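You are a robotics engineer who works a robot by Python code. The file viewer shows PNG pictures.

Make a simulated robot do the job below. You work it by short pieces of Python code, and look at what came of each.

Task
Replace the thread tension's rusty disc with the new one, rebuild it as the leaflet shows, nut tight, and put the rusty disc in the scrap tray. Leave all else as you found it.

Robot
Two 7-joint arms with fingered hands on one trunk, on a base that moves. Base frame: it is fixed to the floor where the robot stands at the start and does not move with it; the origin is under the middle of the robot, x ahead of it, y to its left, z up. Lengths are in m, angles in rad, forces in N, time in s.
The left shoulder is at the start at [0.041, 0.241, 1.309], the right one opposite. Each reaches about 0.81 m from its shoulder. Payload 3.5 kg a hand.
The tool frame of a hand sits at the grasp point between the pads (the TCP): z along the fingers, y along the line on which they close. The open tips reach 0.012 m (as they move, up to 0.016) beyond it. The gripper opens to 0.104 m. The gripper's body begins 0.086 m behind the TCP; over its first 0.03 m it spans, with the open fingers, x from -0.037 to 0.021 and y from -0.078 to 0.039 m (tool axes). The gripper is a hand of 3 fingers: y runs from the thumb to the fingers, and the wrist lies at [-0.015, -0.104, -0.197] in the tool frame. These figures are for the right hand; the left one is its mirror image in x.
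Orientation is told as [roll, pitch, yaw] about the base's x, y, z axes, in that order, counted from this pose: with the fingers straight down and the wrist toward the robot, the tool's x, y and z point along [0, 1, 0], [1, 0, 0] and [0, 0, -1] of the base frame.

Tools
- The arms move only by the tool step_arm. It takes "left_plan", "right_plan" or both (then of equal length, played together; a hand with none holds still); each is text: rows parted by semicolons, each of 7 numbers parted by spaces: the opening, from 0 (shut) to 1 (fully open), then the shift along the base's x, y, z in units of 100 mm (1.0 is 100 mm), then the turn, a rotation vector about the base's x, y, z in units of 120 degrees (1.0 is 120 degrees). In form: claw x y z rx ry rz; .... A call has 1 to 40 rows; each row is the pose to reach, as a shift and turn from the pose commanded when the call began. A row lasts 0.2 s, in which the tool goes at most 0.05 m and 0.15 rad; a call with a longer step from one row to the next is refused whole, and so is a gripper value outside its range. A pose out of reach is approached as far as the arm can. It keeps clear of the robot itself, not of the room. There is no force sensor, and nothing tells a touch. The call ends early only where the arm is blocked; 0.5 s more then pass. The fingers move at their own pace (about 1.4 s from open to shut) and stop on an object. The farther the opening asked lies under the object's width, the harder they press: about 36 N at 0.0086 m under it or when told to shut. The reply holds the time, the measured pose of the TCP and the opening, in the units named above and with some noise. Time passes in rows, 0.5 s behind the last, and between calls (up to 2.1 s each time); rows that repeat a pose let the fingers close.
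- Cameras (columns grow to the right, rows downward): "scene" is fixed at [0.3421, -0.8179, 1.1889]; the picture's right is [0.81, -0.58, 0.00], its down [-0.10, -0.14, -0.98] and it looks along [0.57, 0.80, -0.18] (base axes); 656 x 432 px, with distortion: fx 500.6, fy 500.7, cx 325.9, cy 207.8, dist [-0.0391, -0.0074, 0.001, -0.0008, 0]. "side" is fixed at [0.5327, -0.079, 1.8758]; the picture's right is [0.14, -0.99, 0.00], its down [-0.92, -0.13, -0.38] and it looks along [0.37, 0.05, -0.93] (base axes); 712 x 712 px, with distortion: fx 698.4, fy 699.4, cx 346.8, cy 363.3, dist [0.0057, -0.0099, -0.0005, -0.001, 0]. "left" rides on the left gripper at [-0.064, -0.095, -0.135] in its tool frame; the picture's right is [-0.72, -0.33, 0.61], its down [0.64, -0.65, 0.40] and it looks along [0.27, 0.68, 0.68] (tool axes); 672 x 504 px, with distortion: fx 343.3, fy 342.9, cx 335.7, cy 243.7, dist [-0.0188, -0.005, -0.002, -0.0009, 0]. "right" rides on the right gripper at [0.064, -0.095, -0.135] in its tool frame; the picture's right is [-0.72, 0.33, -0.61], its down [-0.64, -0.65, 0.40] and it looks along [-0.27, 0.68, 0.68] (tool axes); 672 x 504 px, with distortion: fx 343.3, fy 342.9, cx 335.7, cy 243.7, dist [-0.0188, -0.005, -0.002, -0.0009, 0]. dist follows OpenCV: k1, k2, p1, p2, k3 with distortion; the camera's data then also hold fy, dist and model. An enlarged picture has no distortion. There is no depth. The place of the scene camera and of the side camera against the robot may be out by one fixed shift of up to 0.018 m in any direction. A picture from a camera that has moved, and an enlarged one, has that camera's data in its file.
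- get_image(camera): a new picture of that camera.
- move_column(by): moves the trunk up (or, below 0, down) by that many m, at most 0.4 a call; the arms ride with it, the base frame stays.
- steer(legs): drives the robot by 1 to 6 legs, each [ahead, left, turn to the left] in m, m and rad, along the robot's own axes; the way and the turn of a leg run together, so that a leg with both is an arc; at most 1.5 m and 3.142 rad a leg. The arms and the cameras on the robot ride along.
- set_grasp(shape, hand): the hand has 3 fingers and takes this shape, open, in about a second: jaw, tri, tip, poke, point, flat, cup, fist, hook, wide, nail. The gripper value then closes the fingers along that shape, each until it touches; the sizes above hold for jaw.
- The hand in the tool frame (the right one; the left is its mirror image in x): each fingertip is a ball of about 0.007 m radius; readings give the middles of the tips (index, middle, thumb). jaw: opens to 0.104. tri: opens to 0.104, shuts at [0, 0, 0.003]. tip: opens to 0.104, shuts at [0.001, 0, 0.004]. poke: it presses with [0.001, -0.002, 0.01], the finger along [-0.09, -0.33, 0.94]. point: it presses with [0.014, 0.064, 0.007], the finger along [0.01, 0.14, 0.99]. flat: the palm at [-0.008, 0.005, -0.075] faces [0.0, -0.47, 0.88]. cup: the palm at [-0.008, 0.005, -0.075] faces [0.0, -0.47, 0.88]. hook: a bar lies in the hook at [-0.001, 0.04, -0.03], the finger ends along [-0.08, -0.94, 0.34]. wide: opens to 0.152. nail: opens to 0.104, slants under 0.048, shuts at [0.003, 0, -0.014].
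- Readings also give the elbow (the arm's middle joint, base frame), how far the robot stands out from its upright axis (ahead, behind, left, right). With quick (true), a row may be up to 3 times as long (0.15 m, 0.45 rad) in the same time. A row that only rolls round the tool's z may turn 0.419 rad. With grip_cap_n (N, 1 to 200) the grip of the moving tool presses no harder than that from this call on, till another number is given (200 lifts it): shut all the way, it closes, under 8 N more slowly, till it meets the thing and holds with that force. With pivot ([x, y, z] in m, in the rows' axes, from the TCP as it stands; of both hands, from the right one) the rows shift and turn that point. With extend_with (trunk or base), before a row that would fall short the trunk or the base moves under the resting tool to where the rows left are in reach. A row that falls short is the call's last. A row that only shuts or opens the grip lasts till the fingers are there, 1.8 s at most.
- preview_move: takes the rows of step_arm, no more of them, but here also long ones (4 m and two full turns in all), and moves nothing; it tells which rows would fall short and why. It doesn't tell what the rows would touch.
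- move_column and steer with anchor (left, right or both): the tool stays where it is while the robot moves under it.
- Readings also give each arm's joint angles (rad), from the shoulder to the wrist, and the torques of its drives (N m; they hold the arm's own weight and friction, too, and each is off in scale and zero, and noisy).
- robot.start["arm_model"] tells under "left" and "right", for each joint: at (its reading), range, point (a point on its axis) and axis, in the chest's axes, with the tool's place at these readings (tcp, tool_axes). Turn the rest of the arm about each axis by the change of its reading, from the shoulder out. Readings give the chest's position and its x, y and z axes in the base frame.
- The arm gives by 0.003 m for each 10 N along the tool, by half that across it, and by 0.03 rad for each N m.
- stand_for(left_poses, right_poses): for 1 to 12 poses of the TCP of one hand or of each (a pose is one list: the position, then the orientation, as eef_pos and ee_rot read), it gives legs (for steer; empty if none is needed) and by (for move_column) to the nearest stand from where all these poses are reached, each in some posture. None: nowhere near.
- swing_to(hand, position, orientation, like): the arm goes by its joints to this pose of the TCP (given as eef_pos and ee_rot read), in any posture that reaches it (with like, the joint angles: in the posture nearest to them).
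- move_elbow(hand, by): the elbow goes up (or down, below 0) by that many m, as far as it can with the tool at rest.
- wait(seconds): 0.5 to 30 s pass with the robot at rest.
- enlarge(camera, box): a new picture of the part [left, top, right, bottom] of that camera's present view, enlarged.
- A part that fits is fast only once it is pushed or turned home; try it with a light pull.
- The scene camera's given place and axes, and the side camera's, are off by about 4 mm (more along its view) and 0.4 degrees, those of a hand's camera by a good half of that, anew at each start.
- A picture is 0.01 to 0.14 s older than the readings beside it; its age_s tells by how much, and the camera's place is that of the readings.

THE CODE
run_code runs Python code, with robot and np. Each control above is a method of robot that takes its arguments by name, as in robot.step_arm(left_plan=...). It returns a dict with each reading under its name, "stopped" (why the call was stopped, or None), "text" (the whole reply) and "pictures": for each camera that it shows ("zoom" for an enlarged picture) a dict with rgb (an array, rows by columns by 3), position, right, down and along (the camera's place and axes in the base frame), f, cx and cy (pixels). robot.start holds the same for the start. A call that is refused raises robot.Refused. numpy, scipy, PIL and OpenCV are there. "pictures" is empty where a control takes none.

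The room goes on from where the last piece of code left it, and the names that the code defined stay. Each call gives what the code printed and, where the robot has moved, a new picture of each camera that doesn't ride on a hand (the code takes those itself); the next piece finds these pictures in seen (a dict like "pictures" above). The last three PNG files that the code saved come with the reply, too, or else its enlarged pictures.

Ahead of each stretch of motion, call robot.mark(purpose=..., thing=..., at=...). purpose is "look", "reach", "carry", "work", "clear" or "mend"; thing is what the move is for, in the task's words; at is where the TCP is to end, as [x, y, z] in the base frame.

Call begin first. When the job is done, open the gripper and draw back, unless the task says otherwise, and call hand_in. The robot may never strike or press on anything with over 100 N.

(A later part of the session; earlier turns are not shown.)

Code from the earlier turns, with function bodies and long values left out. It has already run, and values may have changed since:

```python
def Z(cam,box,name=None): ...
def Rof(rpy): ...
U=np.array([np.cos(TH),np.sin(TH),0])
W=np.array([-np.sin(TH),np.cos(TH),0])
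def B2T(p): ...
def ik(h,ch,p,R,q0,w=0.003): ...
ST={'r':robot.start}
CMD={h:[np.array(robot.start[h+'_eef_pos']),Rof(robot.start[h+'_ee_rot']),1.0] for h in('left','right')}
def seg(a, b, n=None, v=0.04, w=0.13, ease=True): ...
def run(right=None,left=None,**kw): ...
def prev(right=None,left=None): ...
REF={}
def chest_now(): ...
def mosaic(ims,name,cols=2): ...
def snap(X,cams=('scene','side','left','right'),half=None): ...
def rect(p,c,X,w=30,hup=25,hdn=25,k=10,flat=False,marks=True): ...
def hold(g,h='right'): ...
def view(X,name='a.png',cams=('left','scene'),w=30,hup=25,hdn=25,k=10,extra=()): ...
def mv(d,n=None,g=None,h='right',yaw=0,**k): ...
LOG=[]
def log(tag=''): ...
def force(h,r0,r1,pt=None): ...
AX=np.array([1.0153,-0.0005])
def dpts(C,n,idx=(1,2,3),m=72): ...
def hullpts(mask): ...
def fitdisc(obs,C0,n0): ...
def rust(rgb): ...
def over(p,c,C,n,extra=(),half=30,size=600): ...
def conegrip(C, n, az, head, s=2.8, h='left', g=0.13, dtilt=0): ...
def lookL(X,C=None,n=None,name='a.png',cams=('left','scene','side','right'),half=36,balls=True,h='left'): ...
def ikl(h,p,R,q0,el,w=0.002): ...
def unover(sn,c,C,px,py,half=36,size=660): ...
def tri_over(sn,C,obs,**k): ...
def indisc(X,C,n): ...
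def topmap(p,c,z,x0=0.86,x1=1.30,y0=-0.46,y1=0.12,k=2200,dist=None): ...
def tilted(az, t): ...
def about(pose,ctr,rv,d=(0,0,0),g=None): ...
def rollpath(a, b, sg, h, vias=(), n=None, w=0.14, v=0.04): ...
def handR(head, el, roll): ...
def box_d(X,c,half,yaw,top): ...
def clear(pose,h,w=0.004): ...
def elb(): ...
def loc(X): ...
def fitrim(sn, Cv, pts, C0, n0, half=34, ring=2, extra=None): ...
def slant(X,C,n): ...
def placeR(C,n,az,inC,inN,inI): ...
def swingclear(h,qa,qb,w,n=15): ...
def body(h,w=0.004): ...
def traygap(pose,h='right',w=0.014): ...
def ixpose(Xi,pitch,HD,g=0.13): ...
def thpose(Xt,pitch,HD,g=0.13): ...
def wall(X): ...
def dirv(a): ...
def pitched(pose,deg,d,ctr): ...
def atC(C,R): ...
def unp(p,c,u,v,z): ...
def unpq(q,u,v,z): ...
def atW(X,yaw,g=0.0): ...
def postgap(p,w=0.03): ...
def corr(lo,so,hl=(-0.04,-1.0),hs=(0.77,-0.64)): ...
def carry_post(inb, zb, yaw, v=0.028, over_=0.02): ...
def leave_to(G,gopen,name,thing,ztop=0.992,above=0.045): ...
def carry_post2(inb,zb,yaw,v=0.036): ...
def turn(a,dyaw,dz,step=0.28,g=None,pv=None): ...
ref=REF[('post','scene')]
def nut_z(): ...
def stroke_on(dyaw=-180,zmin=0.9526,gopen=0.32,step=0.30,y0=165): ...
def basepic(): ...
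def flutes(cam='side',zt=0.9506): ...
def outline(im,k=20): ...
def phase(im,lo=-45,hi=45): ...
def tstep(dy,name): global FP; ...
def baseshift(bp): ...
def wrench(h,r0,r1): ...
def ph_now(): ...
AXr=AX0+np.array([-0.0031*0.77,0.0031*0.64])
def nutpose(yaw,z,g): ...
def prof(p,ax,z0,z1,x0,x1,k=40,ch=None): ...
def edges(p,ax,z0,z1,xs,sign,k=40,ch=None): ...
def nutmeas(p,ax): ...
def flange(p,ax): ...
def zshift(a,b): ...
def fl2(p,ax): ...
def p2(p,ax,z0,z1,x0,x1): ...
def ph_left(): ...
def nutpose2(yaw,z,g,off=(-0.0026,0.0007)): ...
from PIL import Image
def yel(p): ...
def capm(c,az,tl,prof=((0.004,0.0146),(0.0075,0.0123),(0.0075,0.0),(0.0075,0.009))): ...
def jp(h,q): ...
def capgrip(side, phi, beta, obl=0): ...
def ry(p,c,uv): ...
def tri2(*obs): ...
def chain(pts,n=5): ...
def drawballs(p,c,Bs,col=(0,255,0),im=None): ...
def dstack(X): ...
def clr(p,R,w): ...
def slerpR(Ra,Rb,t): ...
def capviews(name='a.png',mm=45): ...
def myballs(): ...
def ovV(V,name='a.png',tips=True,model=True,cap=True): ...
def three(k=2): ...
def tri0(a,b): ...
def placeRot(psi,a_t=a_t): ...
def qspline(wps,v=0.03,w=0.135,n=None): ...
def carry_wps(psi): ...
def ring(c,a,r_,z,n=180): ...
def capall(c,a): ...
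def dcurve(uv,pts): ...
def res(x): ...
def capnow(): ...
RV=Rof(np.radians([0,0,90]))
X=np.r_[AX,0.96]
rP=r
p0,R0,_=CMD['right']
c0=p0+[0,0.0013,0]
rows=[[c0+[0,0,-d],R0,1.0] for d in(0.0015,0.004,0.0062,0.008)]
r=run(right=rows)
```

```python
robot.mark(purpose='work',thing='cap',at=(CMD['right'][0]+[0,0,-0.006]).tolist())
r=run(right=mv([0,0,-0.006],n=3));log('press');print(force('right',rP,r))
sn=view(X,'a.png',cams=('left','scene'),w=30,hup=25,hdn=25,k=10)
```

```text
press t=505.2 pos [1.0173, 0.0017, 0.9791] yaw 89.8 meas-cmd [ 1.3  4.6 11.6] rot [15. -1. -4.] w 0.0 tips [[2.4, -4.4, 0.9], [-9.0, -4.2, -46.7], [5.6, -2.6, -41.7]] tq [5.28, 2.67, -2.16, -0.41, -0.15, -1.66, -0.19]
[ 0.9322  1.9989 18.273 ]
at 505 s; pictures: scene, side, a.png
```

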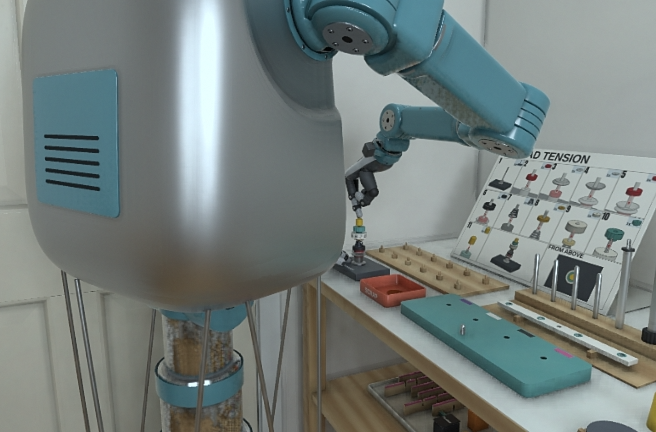

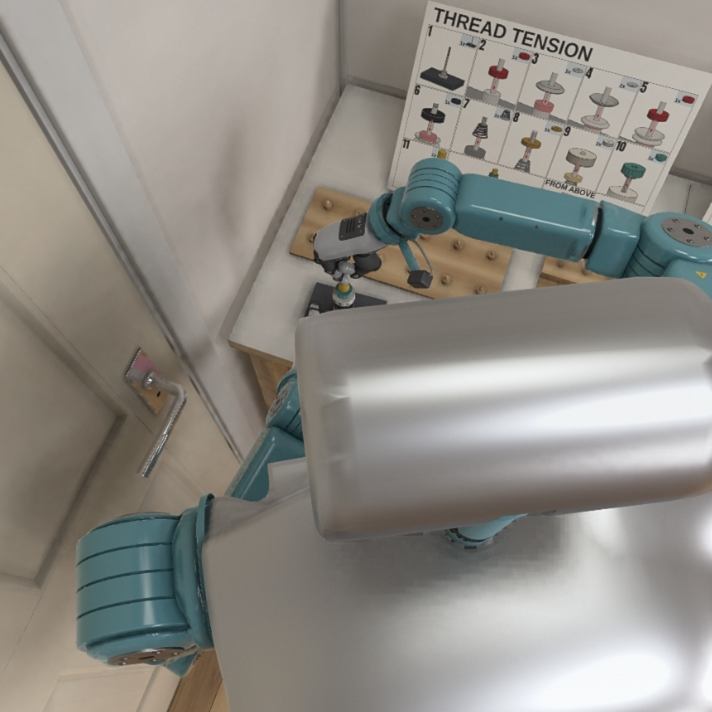

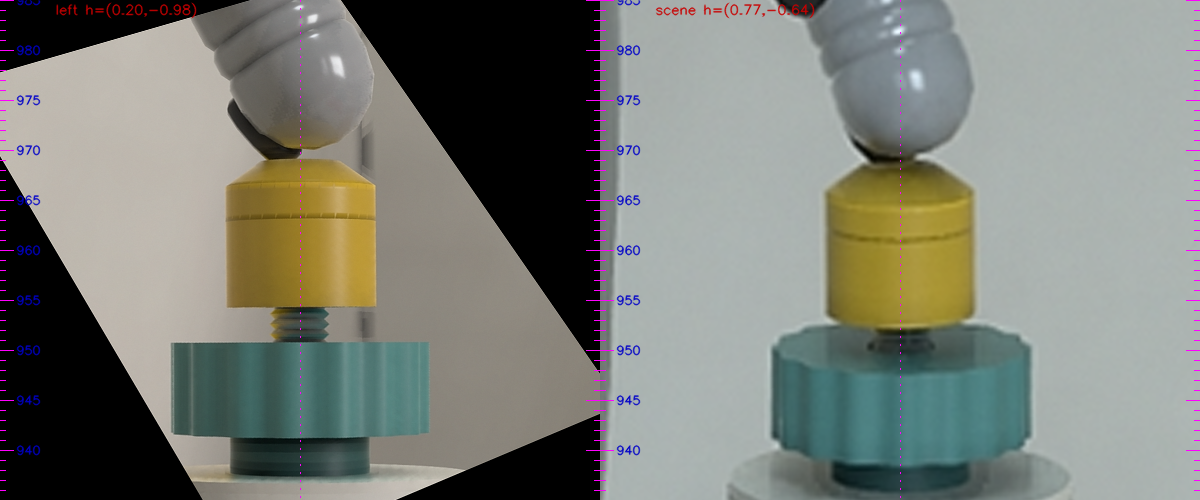

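```python
for l in LOG[:12]: print(l[0],l[4]['clock'],l[1].round(4),round(l[2],1),l[3].round(1),l[4]['right_width'],l[4]['right_joint torques'])
print(list(REF.keys()))
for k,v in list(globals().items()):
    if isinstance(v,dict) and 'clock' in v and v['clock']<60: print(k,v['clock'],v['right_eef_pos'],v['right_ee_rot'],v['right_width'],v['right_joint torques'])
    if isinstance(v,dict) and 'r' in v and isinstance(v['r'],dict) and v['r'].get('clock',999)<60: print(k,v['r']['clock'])
a=Z('scene',[455,222,515,272]);b=Z('side',[392,140,472,210])
mosaic([a['rgb'],b['rgb']],'a.png',2)
mosaic([rect(ref,'scene',np.r_[AXr,0.955],20,17,17,16),rect(sn['scene'],'scene',np.r_[AX,0.955],20,17,17,16)],'b.png',2)
```

```text
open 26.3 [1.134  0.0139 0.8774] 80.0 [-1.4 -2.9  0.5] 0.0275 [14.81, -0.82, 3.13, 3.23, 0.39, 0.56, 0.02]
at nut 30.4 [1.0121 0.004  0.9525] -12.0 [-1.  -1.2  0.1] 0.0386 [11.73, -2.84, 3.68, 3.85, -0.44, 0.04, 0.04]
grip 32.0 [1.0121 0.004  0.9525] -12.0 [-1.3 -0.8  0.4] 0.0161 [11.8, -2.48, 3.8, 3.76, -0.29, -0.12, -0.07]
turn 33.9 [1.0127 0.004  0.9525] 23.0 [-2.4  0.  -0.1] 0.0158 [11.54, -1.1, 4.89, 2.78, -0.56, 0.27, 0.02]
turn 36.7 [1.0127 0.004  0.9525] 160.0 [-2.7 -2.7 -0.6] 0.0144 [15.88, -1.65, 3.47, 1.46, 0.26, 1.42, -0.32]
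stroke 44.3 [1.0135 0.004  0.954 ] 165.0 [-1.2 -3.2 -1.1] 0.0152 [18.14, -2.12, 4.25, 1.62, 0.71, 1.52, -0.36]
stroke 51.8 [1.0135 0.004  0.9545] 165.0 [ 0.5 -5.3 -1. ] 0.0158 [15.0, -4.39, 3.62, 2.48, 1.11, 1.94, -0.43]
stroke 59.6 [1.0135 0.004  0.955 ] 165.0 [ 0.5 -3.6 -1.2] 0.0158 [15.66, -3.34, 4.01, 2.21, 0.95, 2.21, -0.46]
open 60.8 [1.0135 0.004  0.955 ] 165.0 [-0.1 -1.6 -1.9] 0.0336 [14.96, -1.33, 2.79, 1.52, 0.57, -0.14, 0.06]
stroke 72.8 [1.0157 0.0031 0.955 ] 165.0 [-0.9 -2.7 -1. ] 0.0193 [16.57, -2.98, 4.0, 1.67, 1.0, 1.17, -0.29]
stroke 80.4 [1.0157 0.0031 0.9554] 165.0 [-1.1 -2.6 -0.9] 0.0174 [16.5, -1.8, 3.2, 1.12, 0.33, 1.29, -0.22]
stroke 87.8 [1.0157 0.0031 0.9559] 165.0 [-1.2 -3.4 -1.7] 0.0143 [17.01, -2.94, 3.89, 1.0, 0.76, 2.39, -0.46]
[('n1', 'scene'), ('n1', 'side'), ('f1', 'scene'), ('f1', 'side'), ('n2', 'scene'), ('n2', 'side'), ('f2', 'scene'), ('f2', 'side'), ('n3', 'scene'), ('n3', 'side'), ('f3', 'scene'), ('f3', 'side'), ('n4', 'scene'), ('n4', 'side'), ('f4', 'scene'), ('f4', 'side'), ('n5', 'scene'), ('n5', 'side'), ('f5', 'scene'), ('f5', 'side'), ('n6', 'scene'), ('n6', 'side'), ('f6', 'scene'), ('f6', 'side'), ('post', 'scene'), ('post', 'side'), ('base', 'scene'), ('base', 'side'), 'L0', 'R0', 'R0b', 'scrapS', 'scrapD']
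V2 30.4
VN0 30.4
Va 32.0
at 505 s; pictures: a.png, b.png
```

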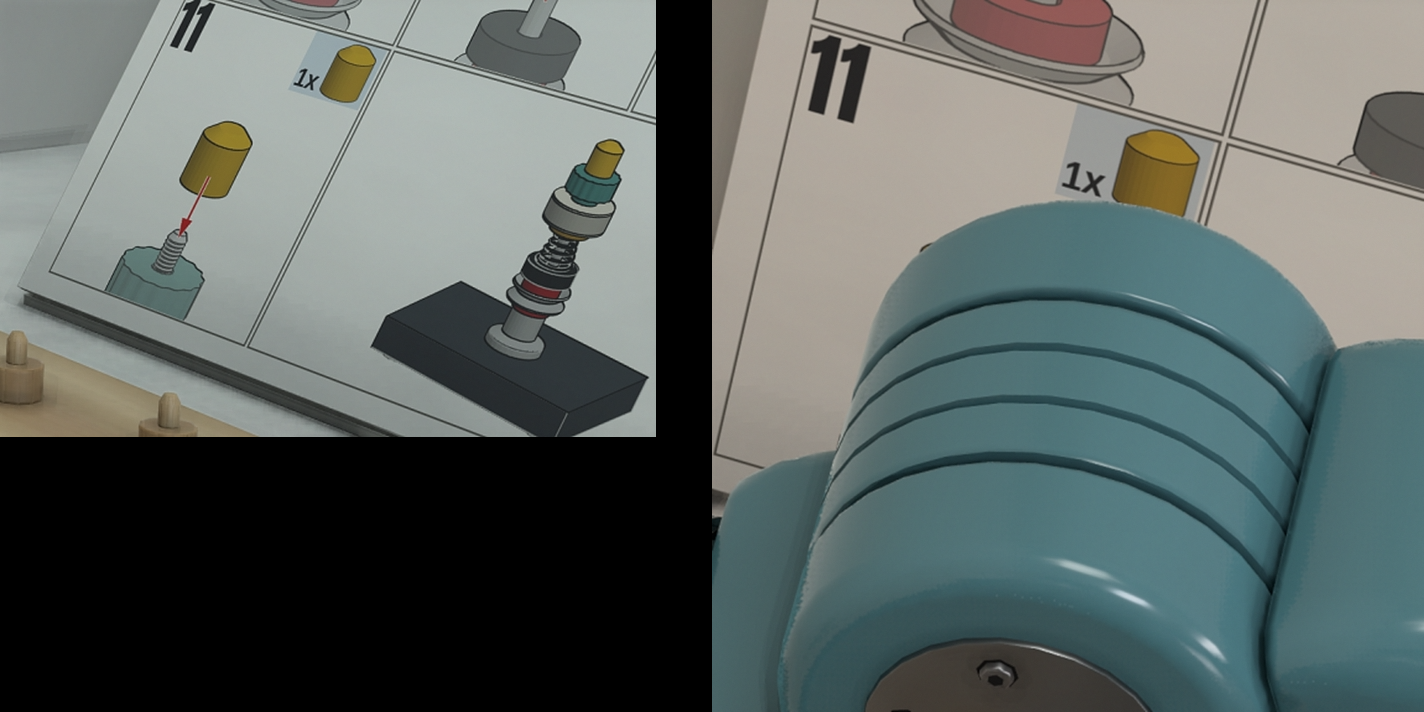

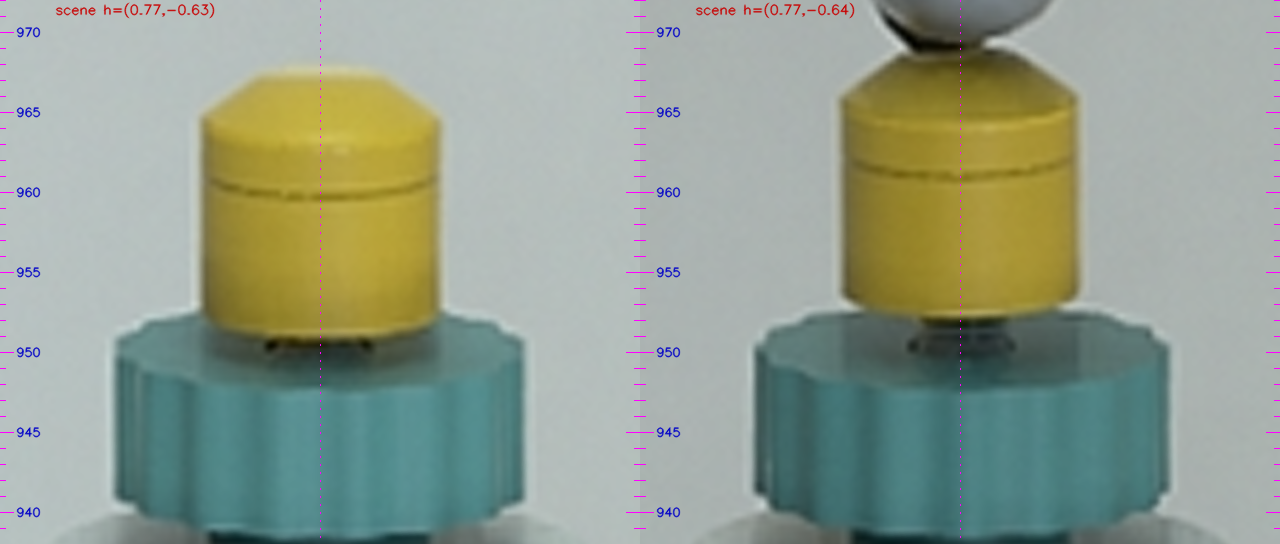

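```python
p0,R0,_=CMD['right'];piv=p0+R0@np.array([0.002,0.002,0.012])
rows=[about([p0,R0,1.0],piv,np.array([np.radians(a),0,0])) for a in(4,11,15)]
robot.mark(purpose='work',thing='cap',at=rows[-1][0].tolist())
r=run(right=rows,grip_cap_n=200);log('lean');print(force('right',rP,r))
sn=view(X,'a.png',cams=('left','scene'),w=30,hup=25,hdn=25,k=10)
```

```text
lean t=506.3 pos [1.0163, -0.0055, 0.9776] yaw 89.9 meas-cmd [ 0.3  0.4 11. ] rot [14. -2. -2.] w 0.0 tips [[1.5, 0.5, 2.6], [-9.0, -4.2, -46.7], [5.6, -2.6, -41.7]] tq [5.2, 1.66, -1.2, -0.4, -0.51, -0.9, -0.29]
[-0.6537 -5.9933 18.7951]
at 506 s; pictures: scene, side, a.png
```

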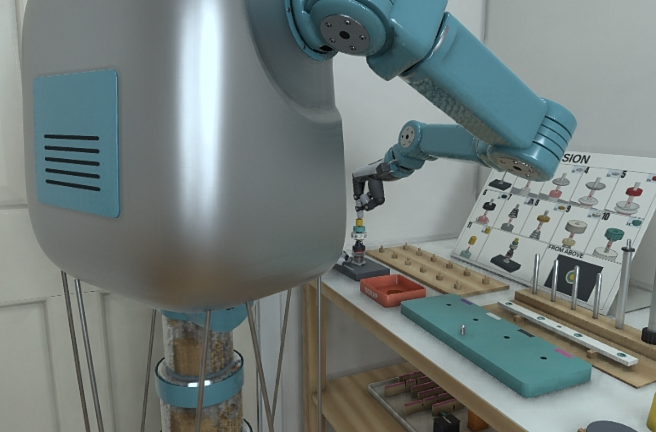

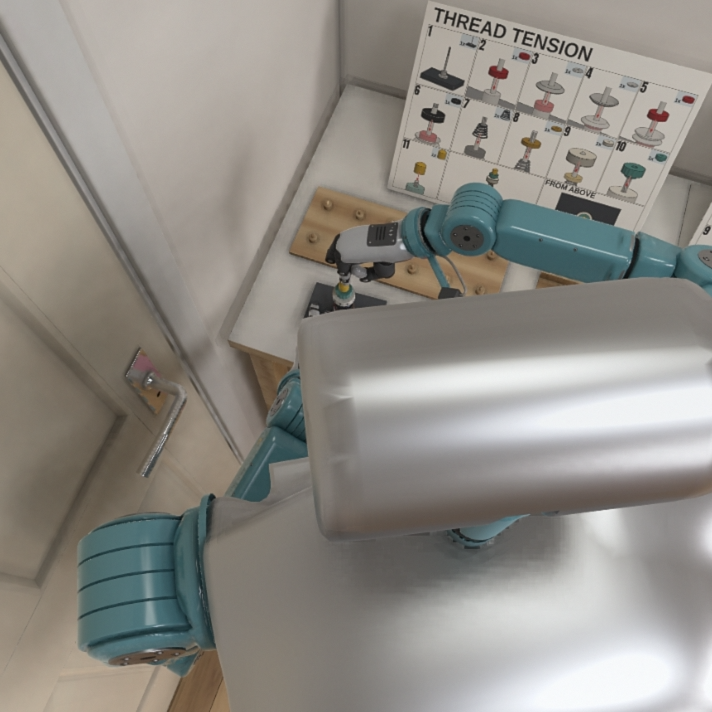

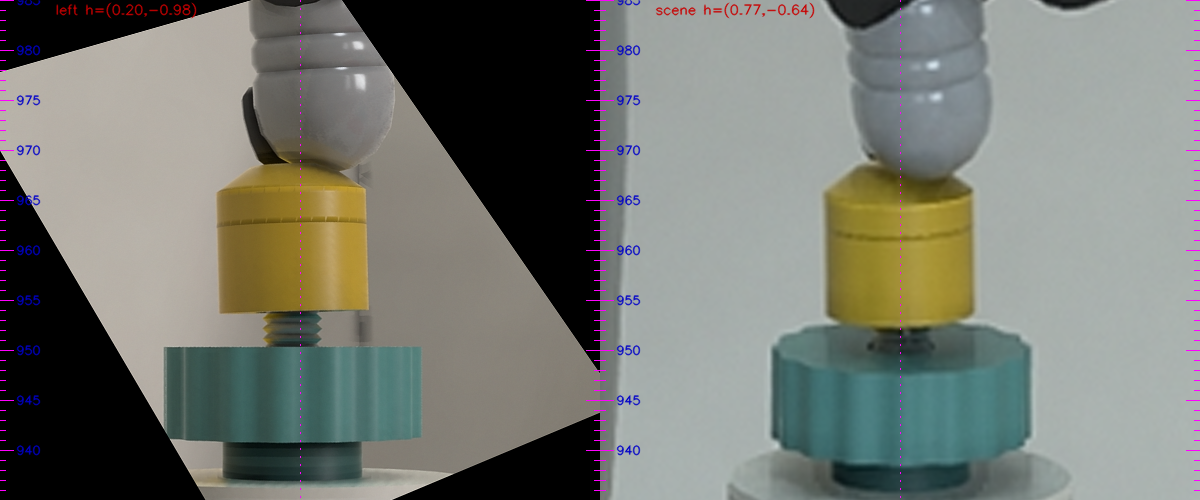

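```python
robot.mark(purpose='work',thing='cap',at=(CMD['right'][0]+[0,-0.005,-0.008]).tolist())
r=run(right=mv([0,-0.005,-0.008],n=4));log('press');print(force('right',rP,r))
sn=view(X,'a.png',cams=('left','scene'),w=30,hup=25,hdn=25,k=10)
```

```text
press t=507.7 pos [1.0157, -0.0104, 0.978] yaw 90.1 meas-cmd [-0.3  0.5 19.4] rot [29. -2.  2.] w 0.0 tips [[1.6, 2.7, 4.0], [-9.0, -4.2, -46.7], [5.6, -2.6, -41.7]] tq [0.57, 4.77, -5.57, -4.93, -1.68, -2.73, -0.63]
[-4.0336 -5.7665 32.8068]
at 508 s; pictures: scene, side, a.png
```

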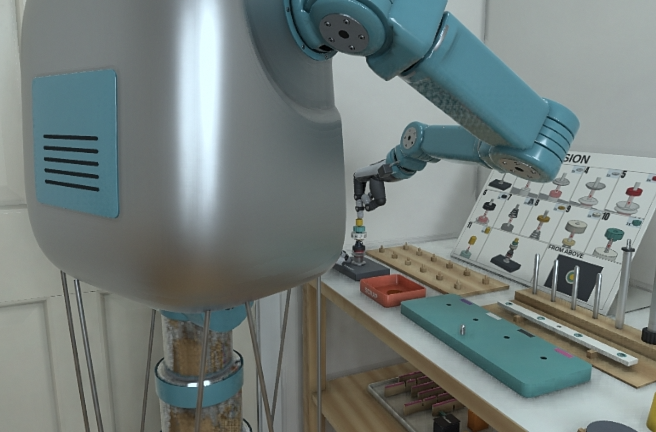

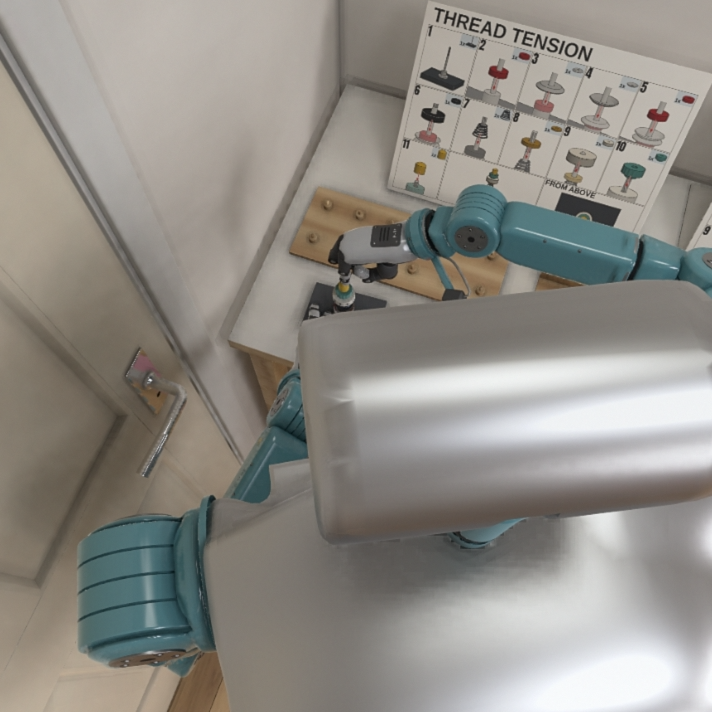

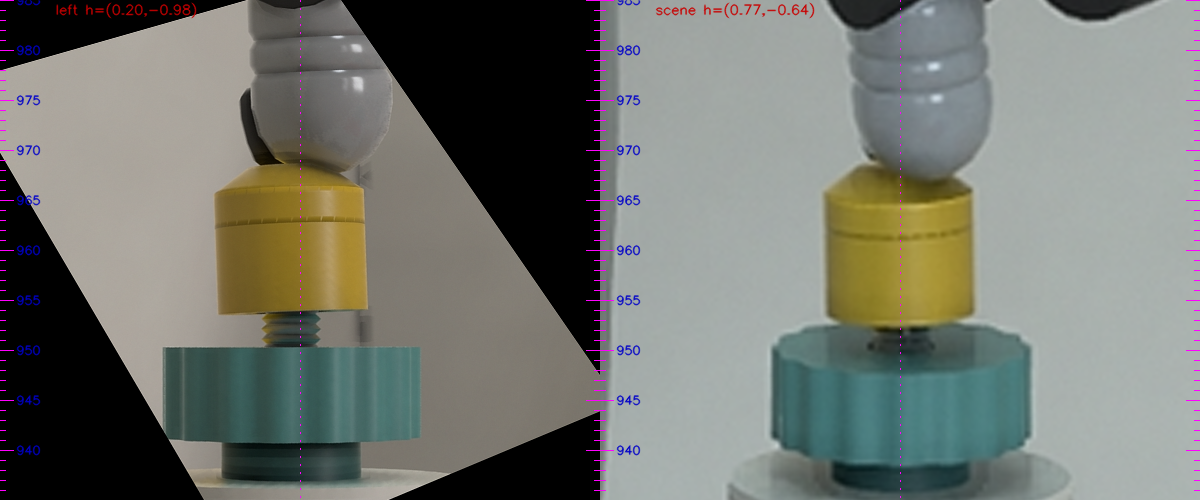

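```python
p0,R0,_=CMD['right']
pT=np.array([1.0150,-0.0016,0.991])
robot.mark(purpose='clear',thing='cap',at=pT.tolist())
rows=[[p0+[0,0.002,0.004],R0,1.0],[p0+[0,0.005,0.012],R0,1.0],[p0+[0,0.006,0.021],R0,1.0],[p0+[-0.0005,0.007,0.028],slerpR(R0,RV,0.35),1.0],[pT+[0,-0.001,-0.001],slerpR(R0,RV,0.8),1.0],[pT,RV,1.0]]
r=run(right=rows);log('off')
r=robot.set_grasp(shape='tip',hand='right');ST['r']=r;CMD['right'][2]=1.0;log('tip')
sn=view(X,'a.png',cams=('left','scene'),w=30,hup=25,hdn=25,k=10)
mosaic([rect(ref,'scene',np.r_[AXr,0.955],20,17,17,16),rect(sn['scene'],'scene',np.r_[AX,0.955],20,17,17,16)],'b.png',2)
```

```text
off t=509.6 pos [1.0152, -0.002, 0.9944] yaw 90.1 meas-cmd [ 0.2 -0.4  3.4] rot [-4. -3.  2.] w 0.0 tips [[1.8, 1.3, 2.8], [-9.0, -4.2, -46.7], [5.6, -2.6, -41.7]] tq [12.76, 0.1, 5.56, 2.31, 0.18, 0.8, 0.0]
tip t=510.5 pos [1.0148, -0.0019, 0.9943] yaw 90.1 meas-cmd [-0.2 -0.3  3.3] rot [-4. -3.  2.] w 94.9 tips [[0.3, 55.7, 4.5], [-9.0, -4.2, -46.7], [-0.1, -56.9, 2.2]] tq [13.25, 0.58, 5.46, 2.52, 0.22, 0.72, 0.0]
at 511 s; pictures: scene, side, a.png, b.png
```

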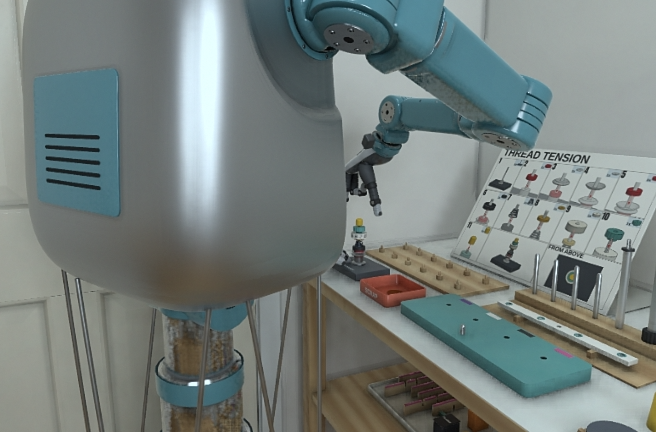

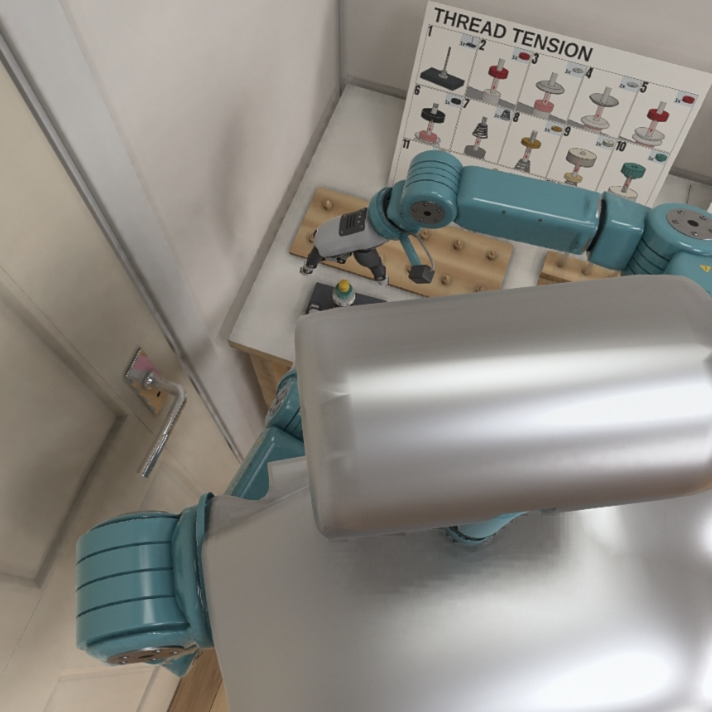

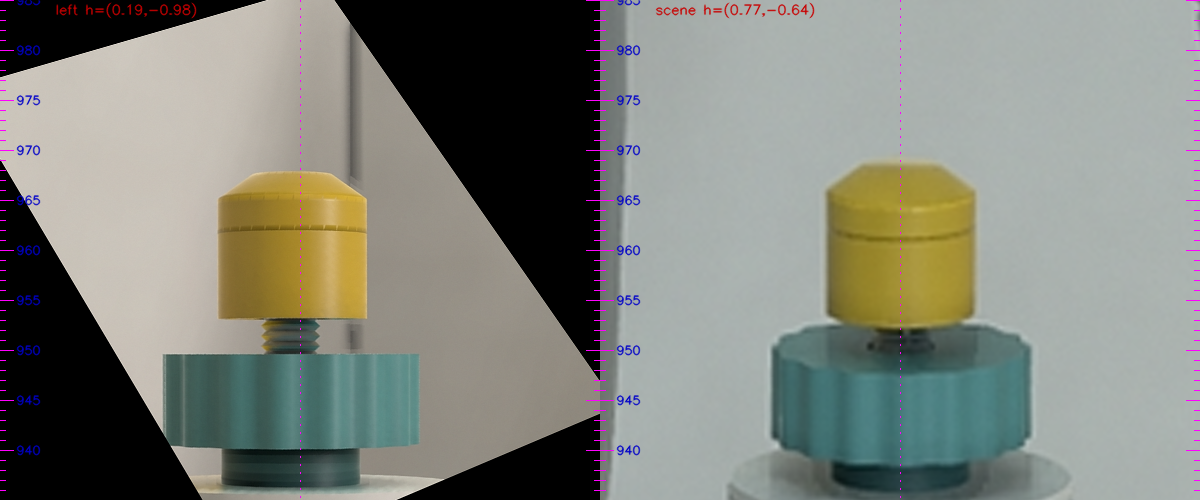

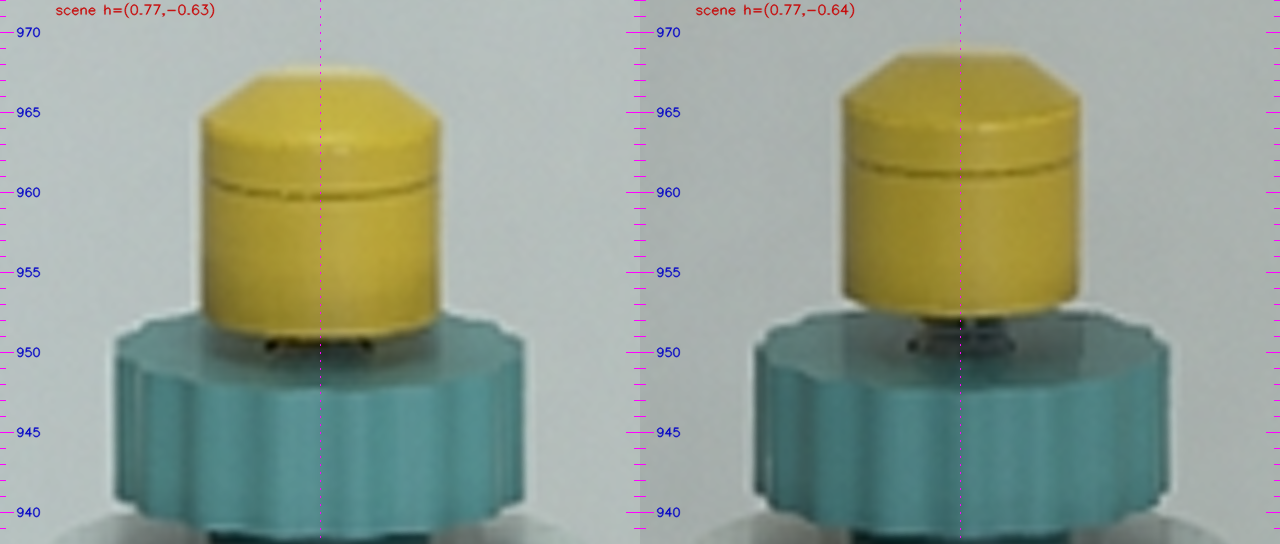

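```python
pC=np.array([1.0150,-0.0016,0.9635])
robot.mark(purpose='reach',thing='cap',at=pC.tolist())
rows=seg(CMD['right'],[pC,RV,0.3],n=6)
r=run(right=rows,grip_cap_n=3);log('beside');rC=r
sn=view(X,'a.png',cams=('left','scene'),w=35,hup=25,hdn=25,k=9)
```

```text
beside t=512.3 pos [1.0163, -0.0007, 0.964] yaw 90.1 meas-cmd [1.3 0.9 0.5] rot [-4. -3.  2.] w 32.1 tips [[-0.3, 23.6, 3.4], [-9.0, -4.2, -46.7], [-1.0, -24.4, 2.4]] tq [13.01, 0.37, 5.34, 2.89, 0.21, 0.7, 0.02]
at 512 s; pictures: scene, side, a.png
```

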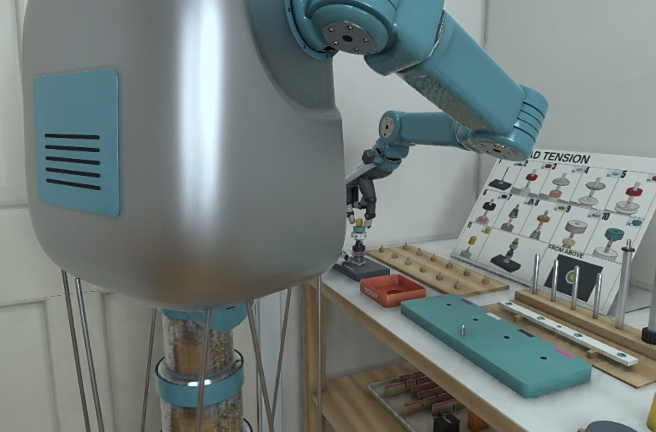

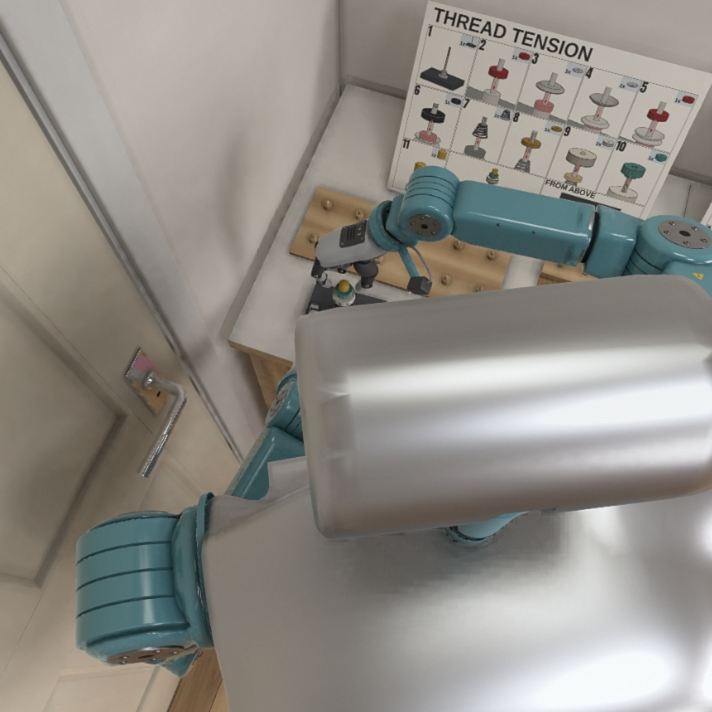

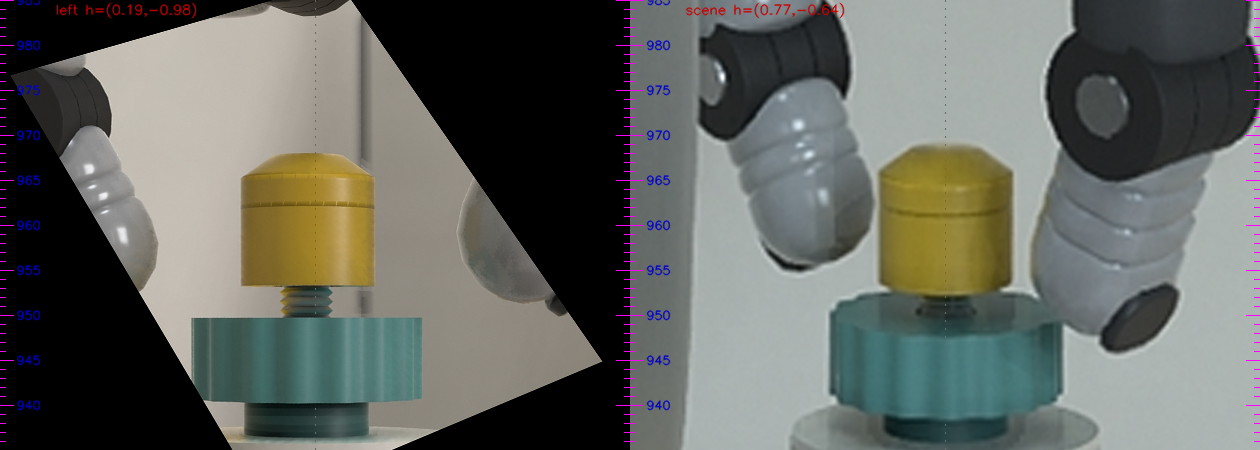

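```python
robot.mark(purpose='work',thing='cap',at=(pC+[0,0,0.0045]).tolist())
p1=pC+[-0.0004,0,0.002]
r=run(right=[[p1,RV,0.25],[p1,RV,0.0]],grip_cap_n=3);log('pinch');rG=r
s1=view(X,'a.png',cams=('left','scene'),w=30,hup=25,hdn=25,k=10)
r=run(right=mv([0,0,0.0025],n=2));log('pull');print(force('right',rG,r))
s2=view(X,'b.png',cams=('left','scene'),w=30,hup=25,hdn=25,k=10)
```

```text
pinch t=514.3 pos [1.0155, -0.0016, 0.9663] yaw 90.1 meas-cmd [0.9 0.  0.8] rot [-2. -3.  2.] w 10.1 tips [[1.0, 11.6, 4.2], [-8.3, -3.5, -51.8], [-0.4, -14.0, 2.8]] tq [12.67, 0.77, 4.9, 2.5, 0.27, 0.32, -0.01]
pull t=514.9 pos [1.0149, -0.0022, 0.9677] yaw 90.1 meas-cmd [ 0.3 -0.6 -0.3] rot [-4. -3.  2.] w 10.1 tips [[1.0, 11.6, 4.2], [-8.6, -3.0, -53.1], [-0.4, -14.0, 2.8]] tq [13.62, 1.52, 5.44, 2.99, 0.35, 0.25, 0.04]
[ 0.3098  2.0422 -2.9628]
at 515 s; pictures: scene, side, a.png, b.png
```

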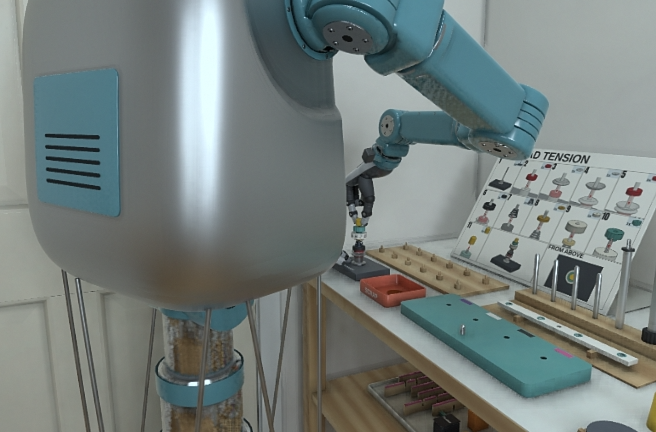

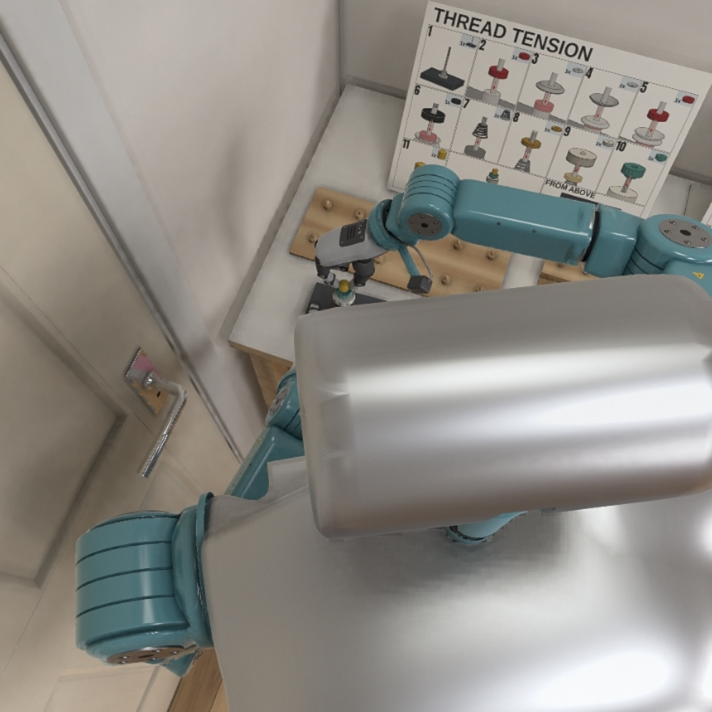

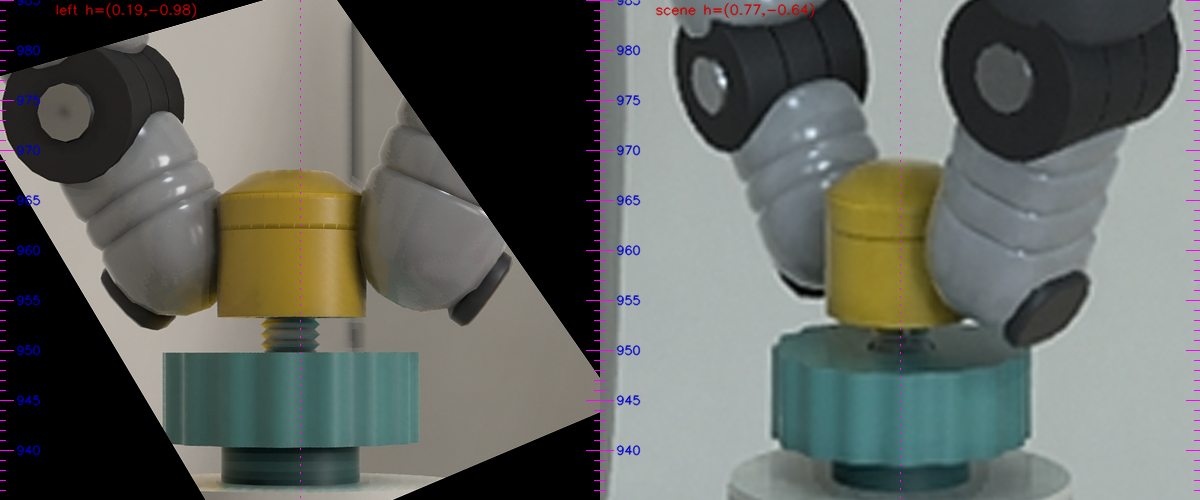

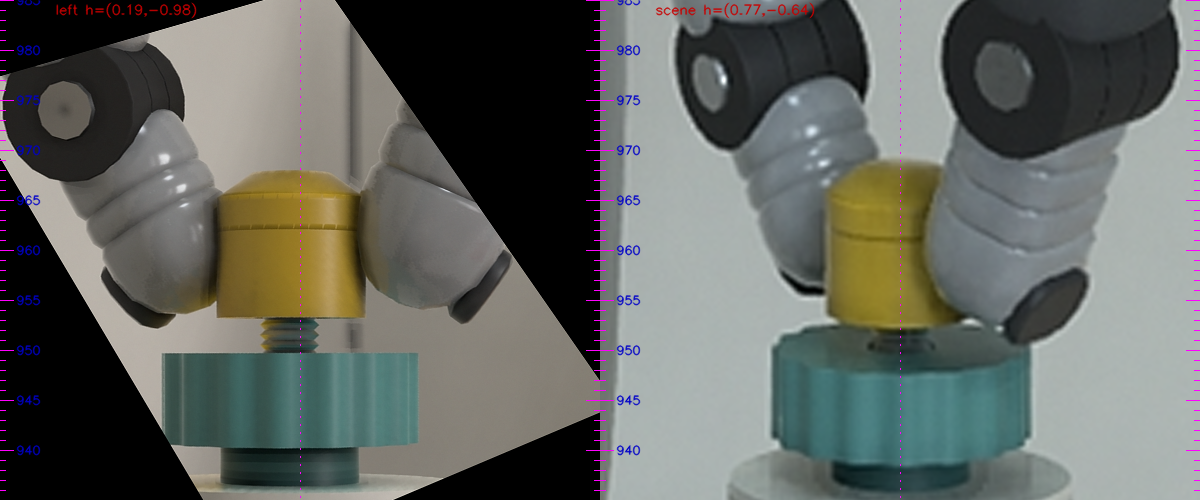

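```python
ch=chest_now();r=ST['r'];print('elbow now',B2T(r['left_elbow']).round(3),U,W)
pl,Rl_,gl=CMD['left']
Lw=[[pl,Rl_,1.0],[pl+[0,0,0.016],Rl_,1.0],[pl+[-0.012,0.004,0.036],Rl_,1.0],[pl+[-0.07,0.0,0.075],Rl_,1.0]]
Lr=qspline(Lw,v=0.02,n=10)
q=np.array(r['left_joint angles'])
for x in Lr:
    q,e,j=ik('left',ch,x[0],x[1],q)
    tips=x[0]+np.array(r['left_fingertips'])@x[1].T
    print(x[0].round(3),'%.4f'%e,q.round(2),'elbow',j[1].round(3),'tip-stack %.0f'%((dstack(tips).min()-0.0073)*1e3),'tip z',tips[:,2].round(3))
pr_,Rr_,_=CMD['right']
Rw=[[pr_,Rr_,0.5],[pr_+[0,0,0.04],Rr_,0.6],[np.array([0.98,-0.13,1.04]),Rof(np.radians([0,0,70])),1.0]]
Rr=qspline(Rw,v=0.03,n=10)
for x in Rr: print(x[0].round(3),round(x[2],2),'%.0f'%(clr(x[0],x[1],x[2]*0.104)[0].min()*1e3))
print(prev(right=Rr,left=Lr)[:400])
```

```text
elbow now [0.497 0.226 1.008] [ 0.9803 -0.1977  0.    ] [0.1977 0.9803 0.    ]
[0.907 0.045 0.836] 0.0000 [-0.02  0.2  -0.67  1.93 -0.33 -1.17  0.33] elbow [0.5   0.226 1.009] tip-stack 6 tip z [0.861 0.861 0.875]
[0.906 0.045 0.847] 0.0000 [-0.02  0.2  -0.67  1.97 -0.32 -1.2   0.32] elbow [0.5   0.226 1.009] tip-stack 7 tip z [0.872 0.871 0.886]
[0.9   0.047 0.858] 0.0000 [-0.03  0.21 -0.67  2.02 -0.31 -1.24  0.31] elbow [0.496 0.228 1.01 ] tip-stack 12 tip z [0.883 0.883 0.897]
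[0.891 0.048 0.867] 0.0000 [-0.05  0.23 -0.67  2.08 -0.31 -1.27  0.3 ] elbow [0.489 0.229 1.011] tip-stack 18 tip z [0.892 0.892 0.906]
[0.882 0.048 0.875] 0.0000 [-0.07  0.24 -0.67  2.13 -0.32 -1.3   0.3 ] elbow [0.481 0.228 1.012] tip-stack 26 tip z [0.9   0.9   0.914]
[0.871 0.047 0.883] 0.0000 [-0.1   0.25 -0.67  2.18 -0.33 -1.32  0.29] elbow [0.473 0.228 1.013] tip-stack 36 tip z [0.908 0.907 0.922]
[0.861 0.047 0.89 ] 0.0000 [-0.13  0.26 -0.68  2.23 -0.34 -1.34  0.29] elbow [0.464 0.227 1.014] tip-stack 43 tip z [0.915 0.915 0.929]
[0.85  0.046 0.897] 0.0000 [-0.15  0.28 -0.68  2.28 -0.35 -1.36  0.29] elbow [0.456 0.226 1.016] tip-stack 52 tip z [0.922 0.922 0.936]
[0.841 0.045 0.903] 0.0000 [-0.17  0.29 -0.69  2.32 -0.36 -1.38  0.29] elbow [0.449 0.226 1.018] tip-stack 60 tip z [0.928 0.928 0.942]
[0.837 0.045 0.906] 0.0000 [-0.18  0.29 -0.69  2.33 -0.37 -1.39  0.29] elbow [0.446 0.225 1.018] tip-stack 63 tip z [0.931 0.931 0.945]
[ 1.015 -0.002  0.976] 0.52 22
[ 1.014 -0.004  0.992] 0.57 34
[ 1.011 -0.016  1.006] 0.63 39
[ 1.006 -0.034  1.014] 0.7 42
[ 1.001 -0.052  1.02 ] 0.75 48
[ 0.996 -0.07   1.025] 0.81 56
[ 0.991 -0.089  1.03 ] 0.87 67
[ 0.986 -0.107  1.034] 0.93 79
[ 0.982 -0.123  1.038] 0.98 91
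[ 0.98 -0.13  1.04] 1.0 97
every row is in reach
left fingertips at the last pose, as now bent (base frame): [[0.931, 0.024, 0.931], [0.942, 0.048, 0.931], [0.891, -0.007, 0.945]]
right fingertips at the last pose, as now bent (base frame): [[0.983, -0.119, 1.036], [0.987, -0.136, 1.093], [0.975, -0.143, 1.037]]
at 515 s; pictures: scene, side
```

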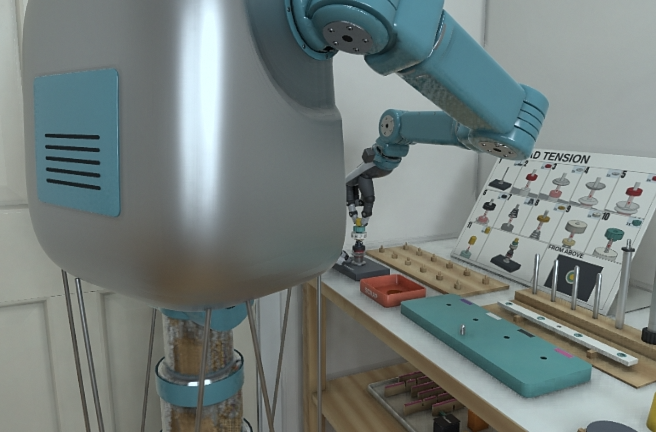

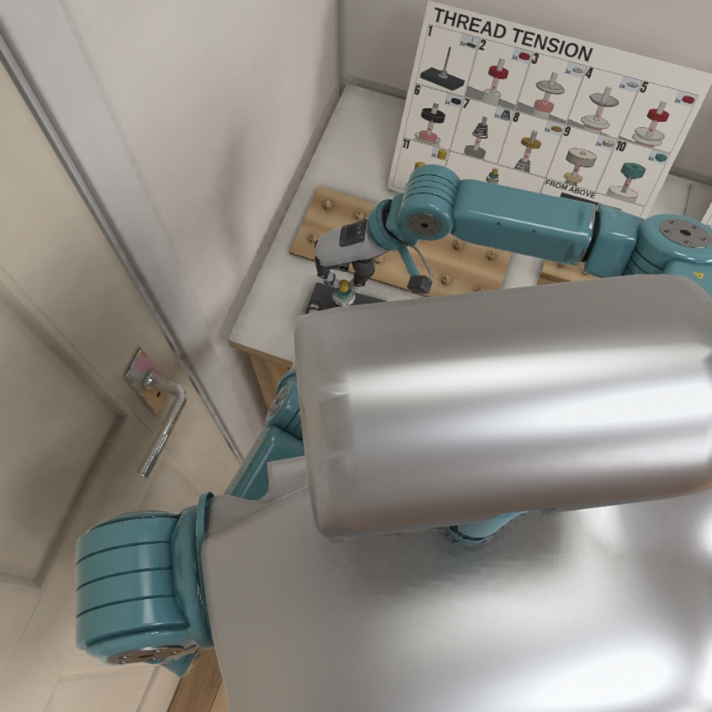

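```python
robot.mark(purpose='clear',thing='cap',at=CMD['right'][0].tolist())
r=run(right=hold(0.45));log('open')
sn=view(X,'a.png',cams=('left','scene'),w=40,hup=25,hdn=25,k=8)
```

```text
open t=516.4 pos [1.0144, -0.0026, 0.9675] yaw 90.1 meas-cmd [-0.2 -1.  -0.5] rot [-4. -3.  2.] w 46.3 tips [[-0.1, 31.1, 3.7], [-9.3, -4.3, -48.0], [0.2, -31.5, 2.9]] tq [13.24, -0.16, 5.33, 2.7, 0.23, 0.73, 0.0]
at 516 s; pictures: scene, side, a.png
```

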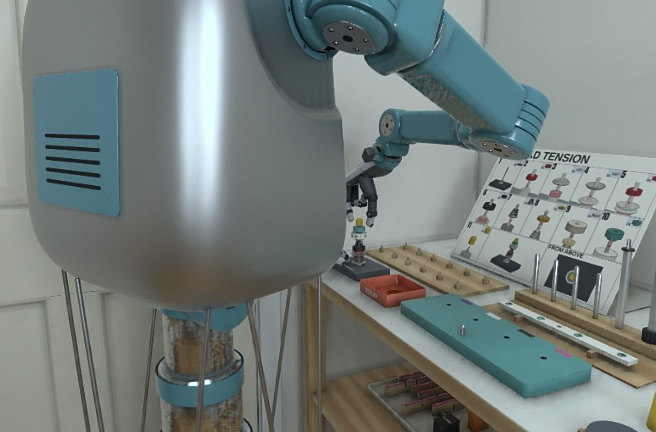

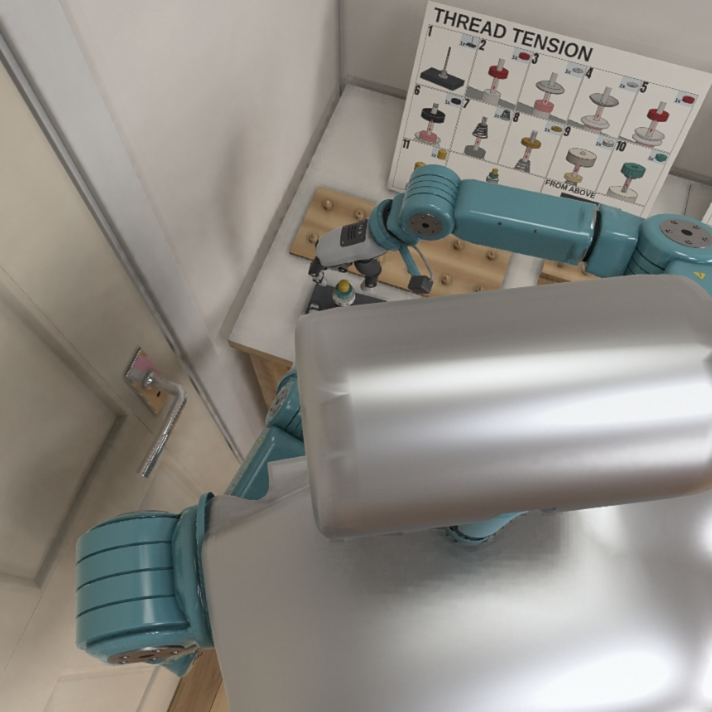

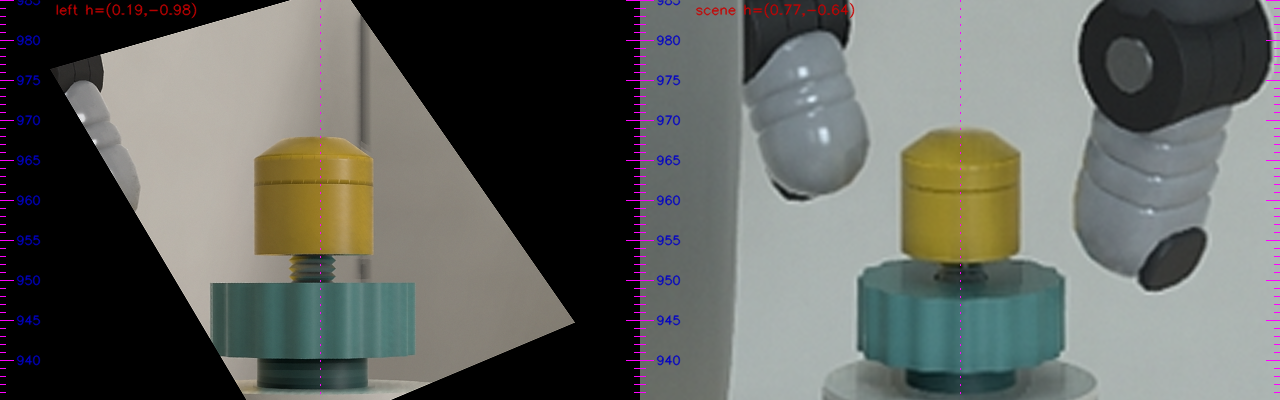

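```python
pr_,Rr_,_=CMD['right']
Rw=[[pr_,Rr_,0.45],[pr_+[0,0,0.045],Rr_,0.6],[np.array([0.98,-0.13,1.04]),Rof(np.radians([0,0,70])),1.0]]
Rr=qspline(Rw,v=0.03,n=10)
robot.mark(purpose='clear',thing='thread tension',at=Rr[-1][0].tolist())
r=run(right=Rr,left=Lr,grip_cap_n=200);log('clear');print(r['left_eef_pos'],B2T(r['left_elbow']).round(3))
X=np.r_[AX,0.915]
sn=snap(X,cams=('scene','left','right','side'))
mosaic([rect(ref,'scene',np.r_[AXr,0.915],40,60,65,8),rect(sn['scene'],'scene',X,40,60,65,8)],'a.png',2)
P2_={c:robot.get_image(camera=c)['pictures'][c] for c in('left','right')}
Image.fromarray(np.hstack([P2_['left']['rgb'],P2_['right']['rgb']])).save('b.png')
```

```text
clear t=518.9 pos [0.9791, -0.1299, 1.0397] yaw 70.0 meas-cmd [-0.9  0.1 -0.3] rot [ 2. -1.  0.] w 94.8 tips [[-0.9, 57.9, 1.8], [-9.3, -4.3, -48.0], [-0.2, -60.1, 0.1]] tq [10.6, 1.77, 4.82, 1.78, 0.03, 0.63, -0.04]
[0.8364, 0.0454, 0.9061] [0.447 0.235 1.017]
at 520 s; pictures: scene, side, a.png, b.png
```

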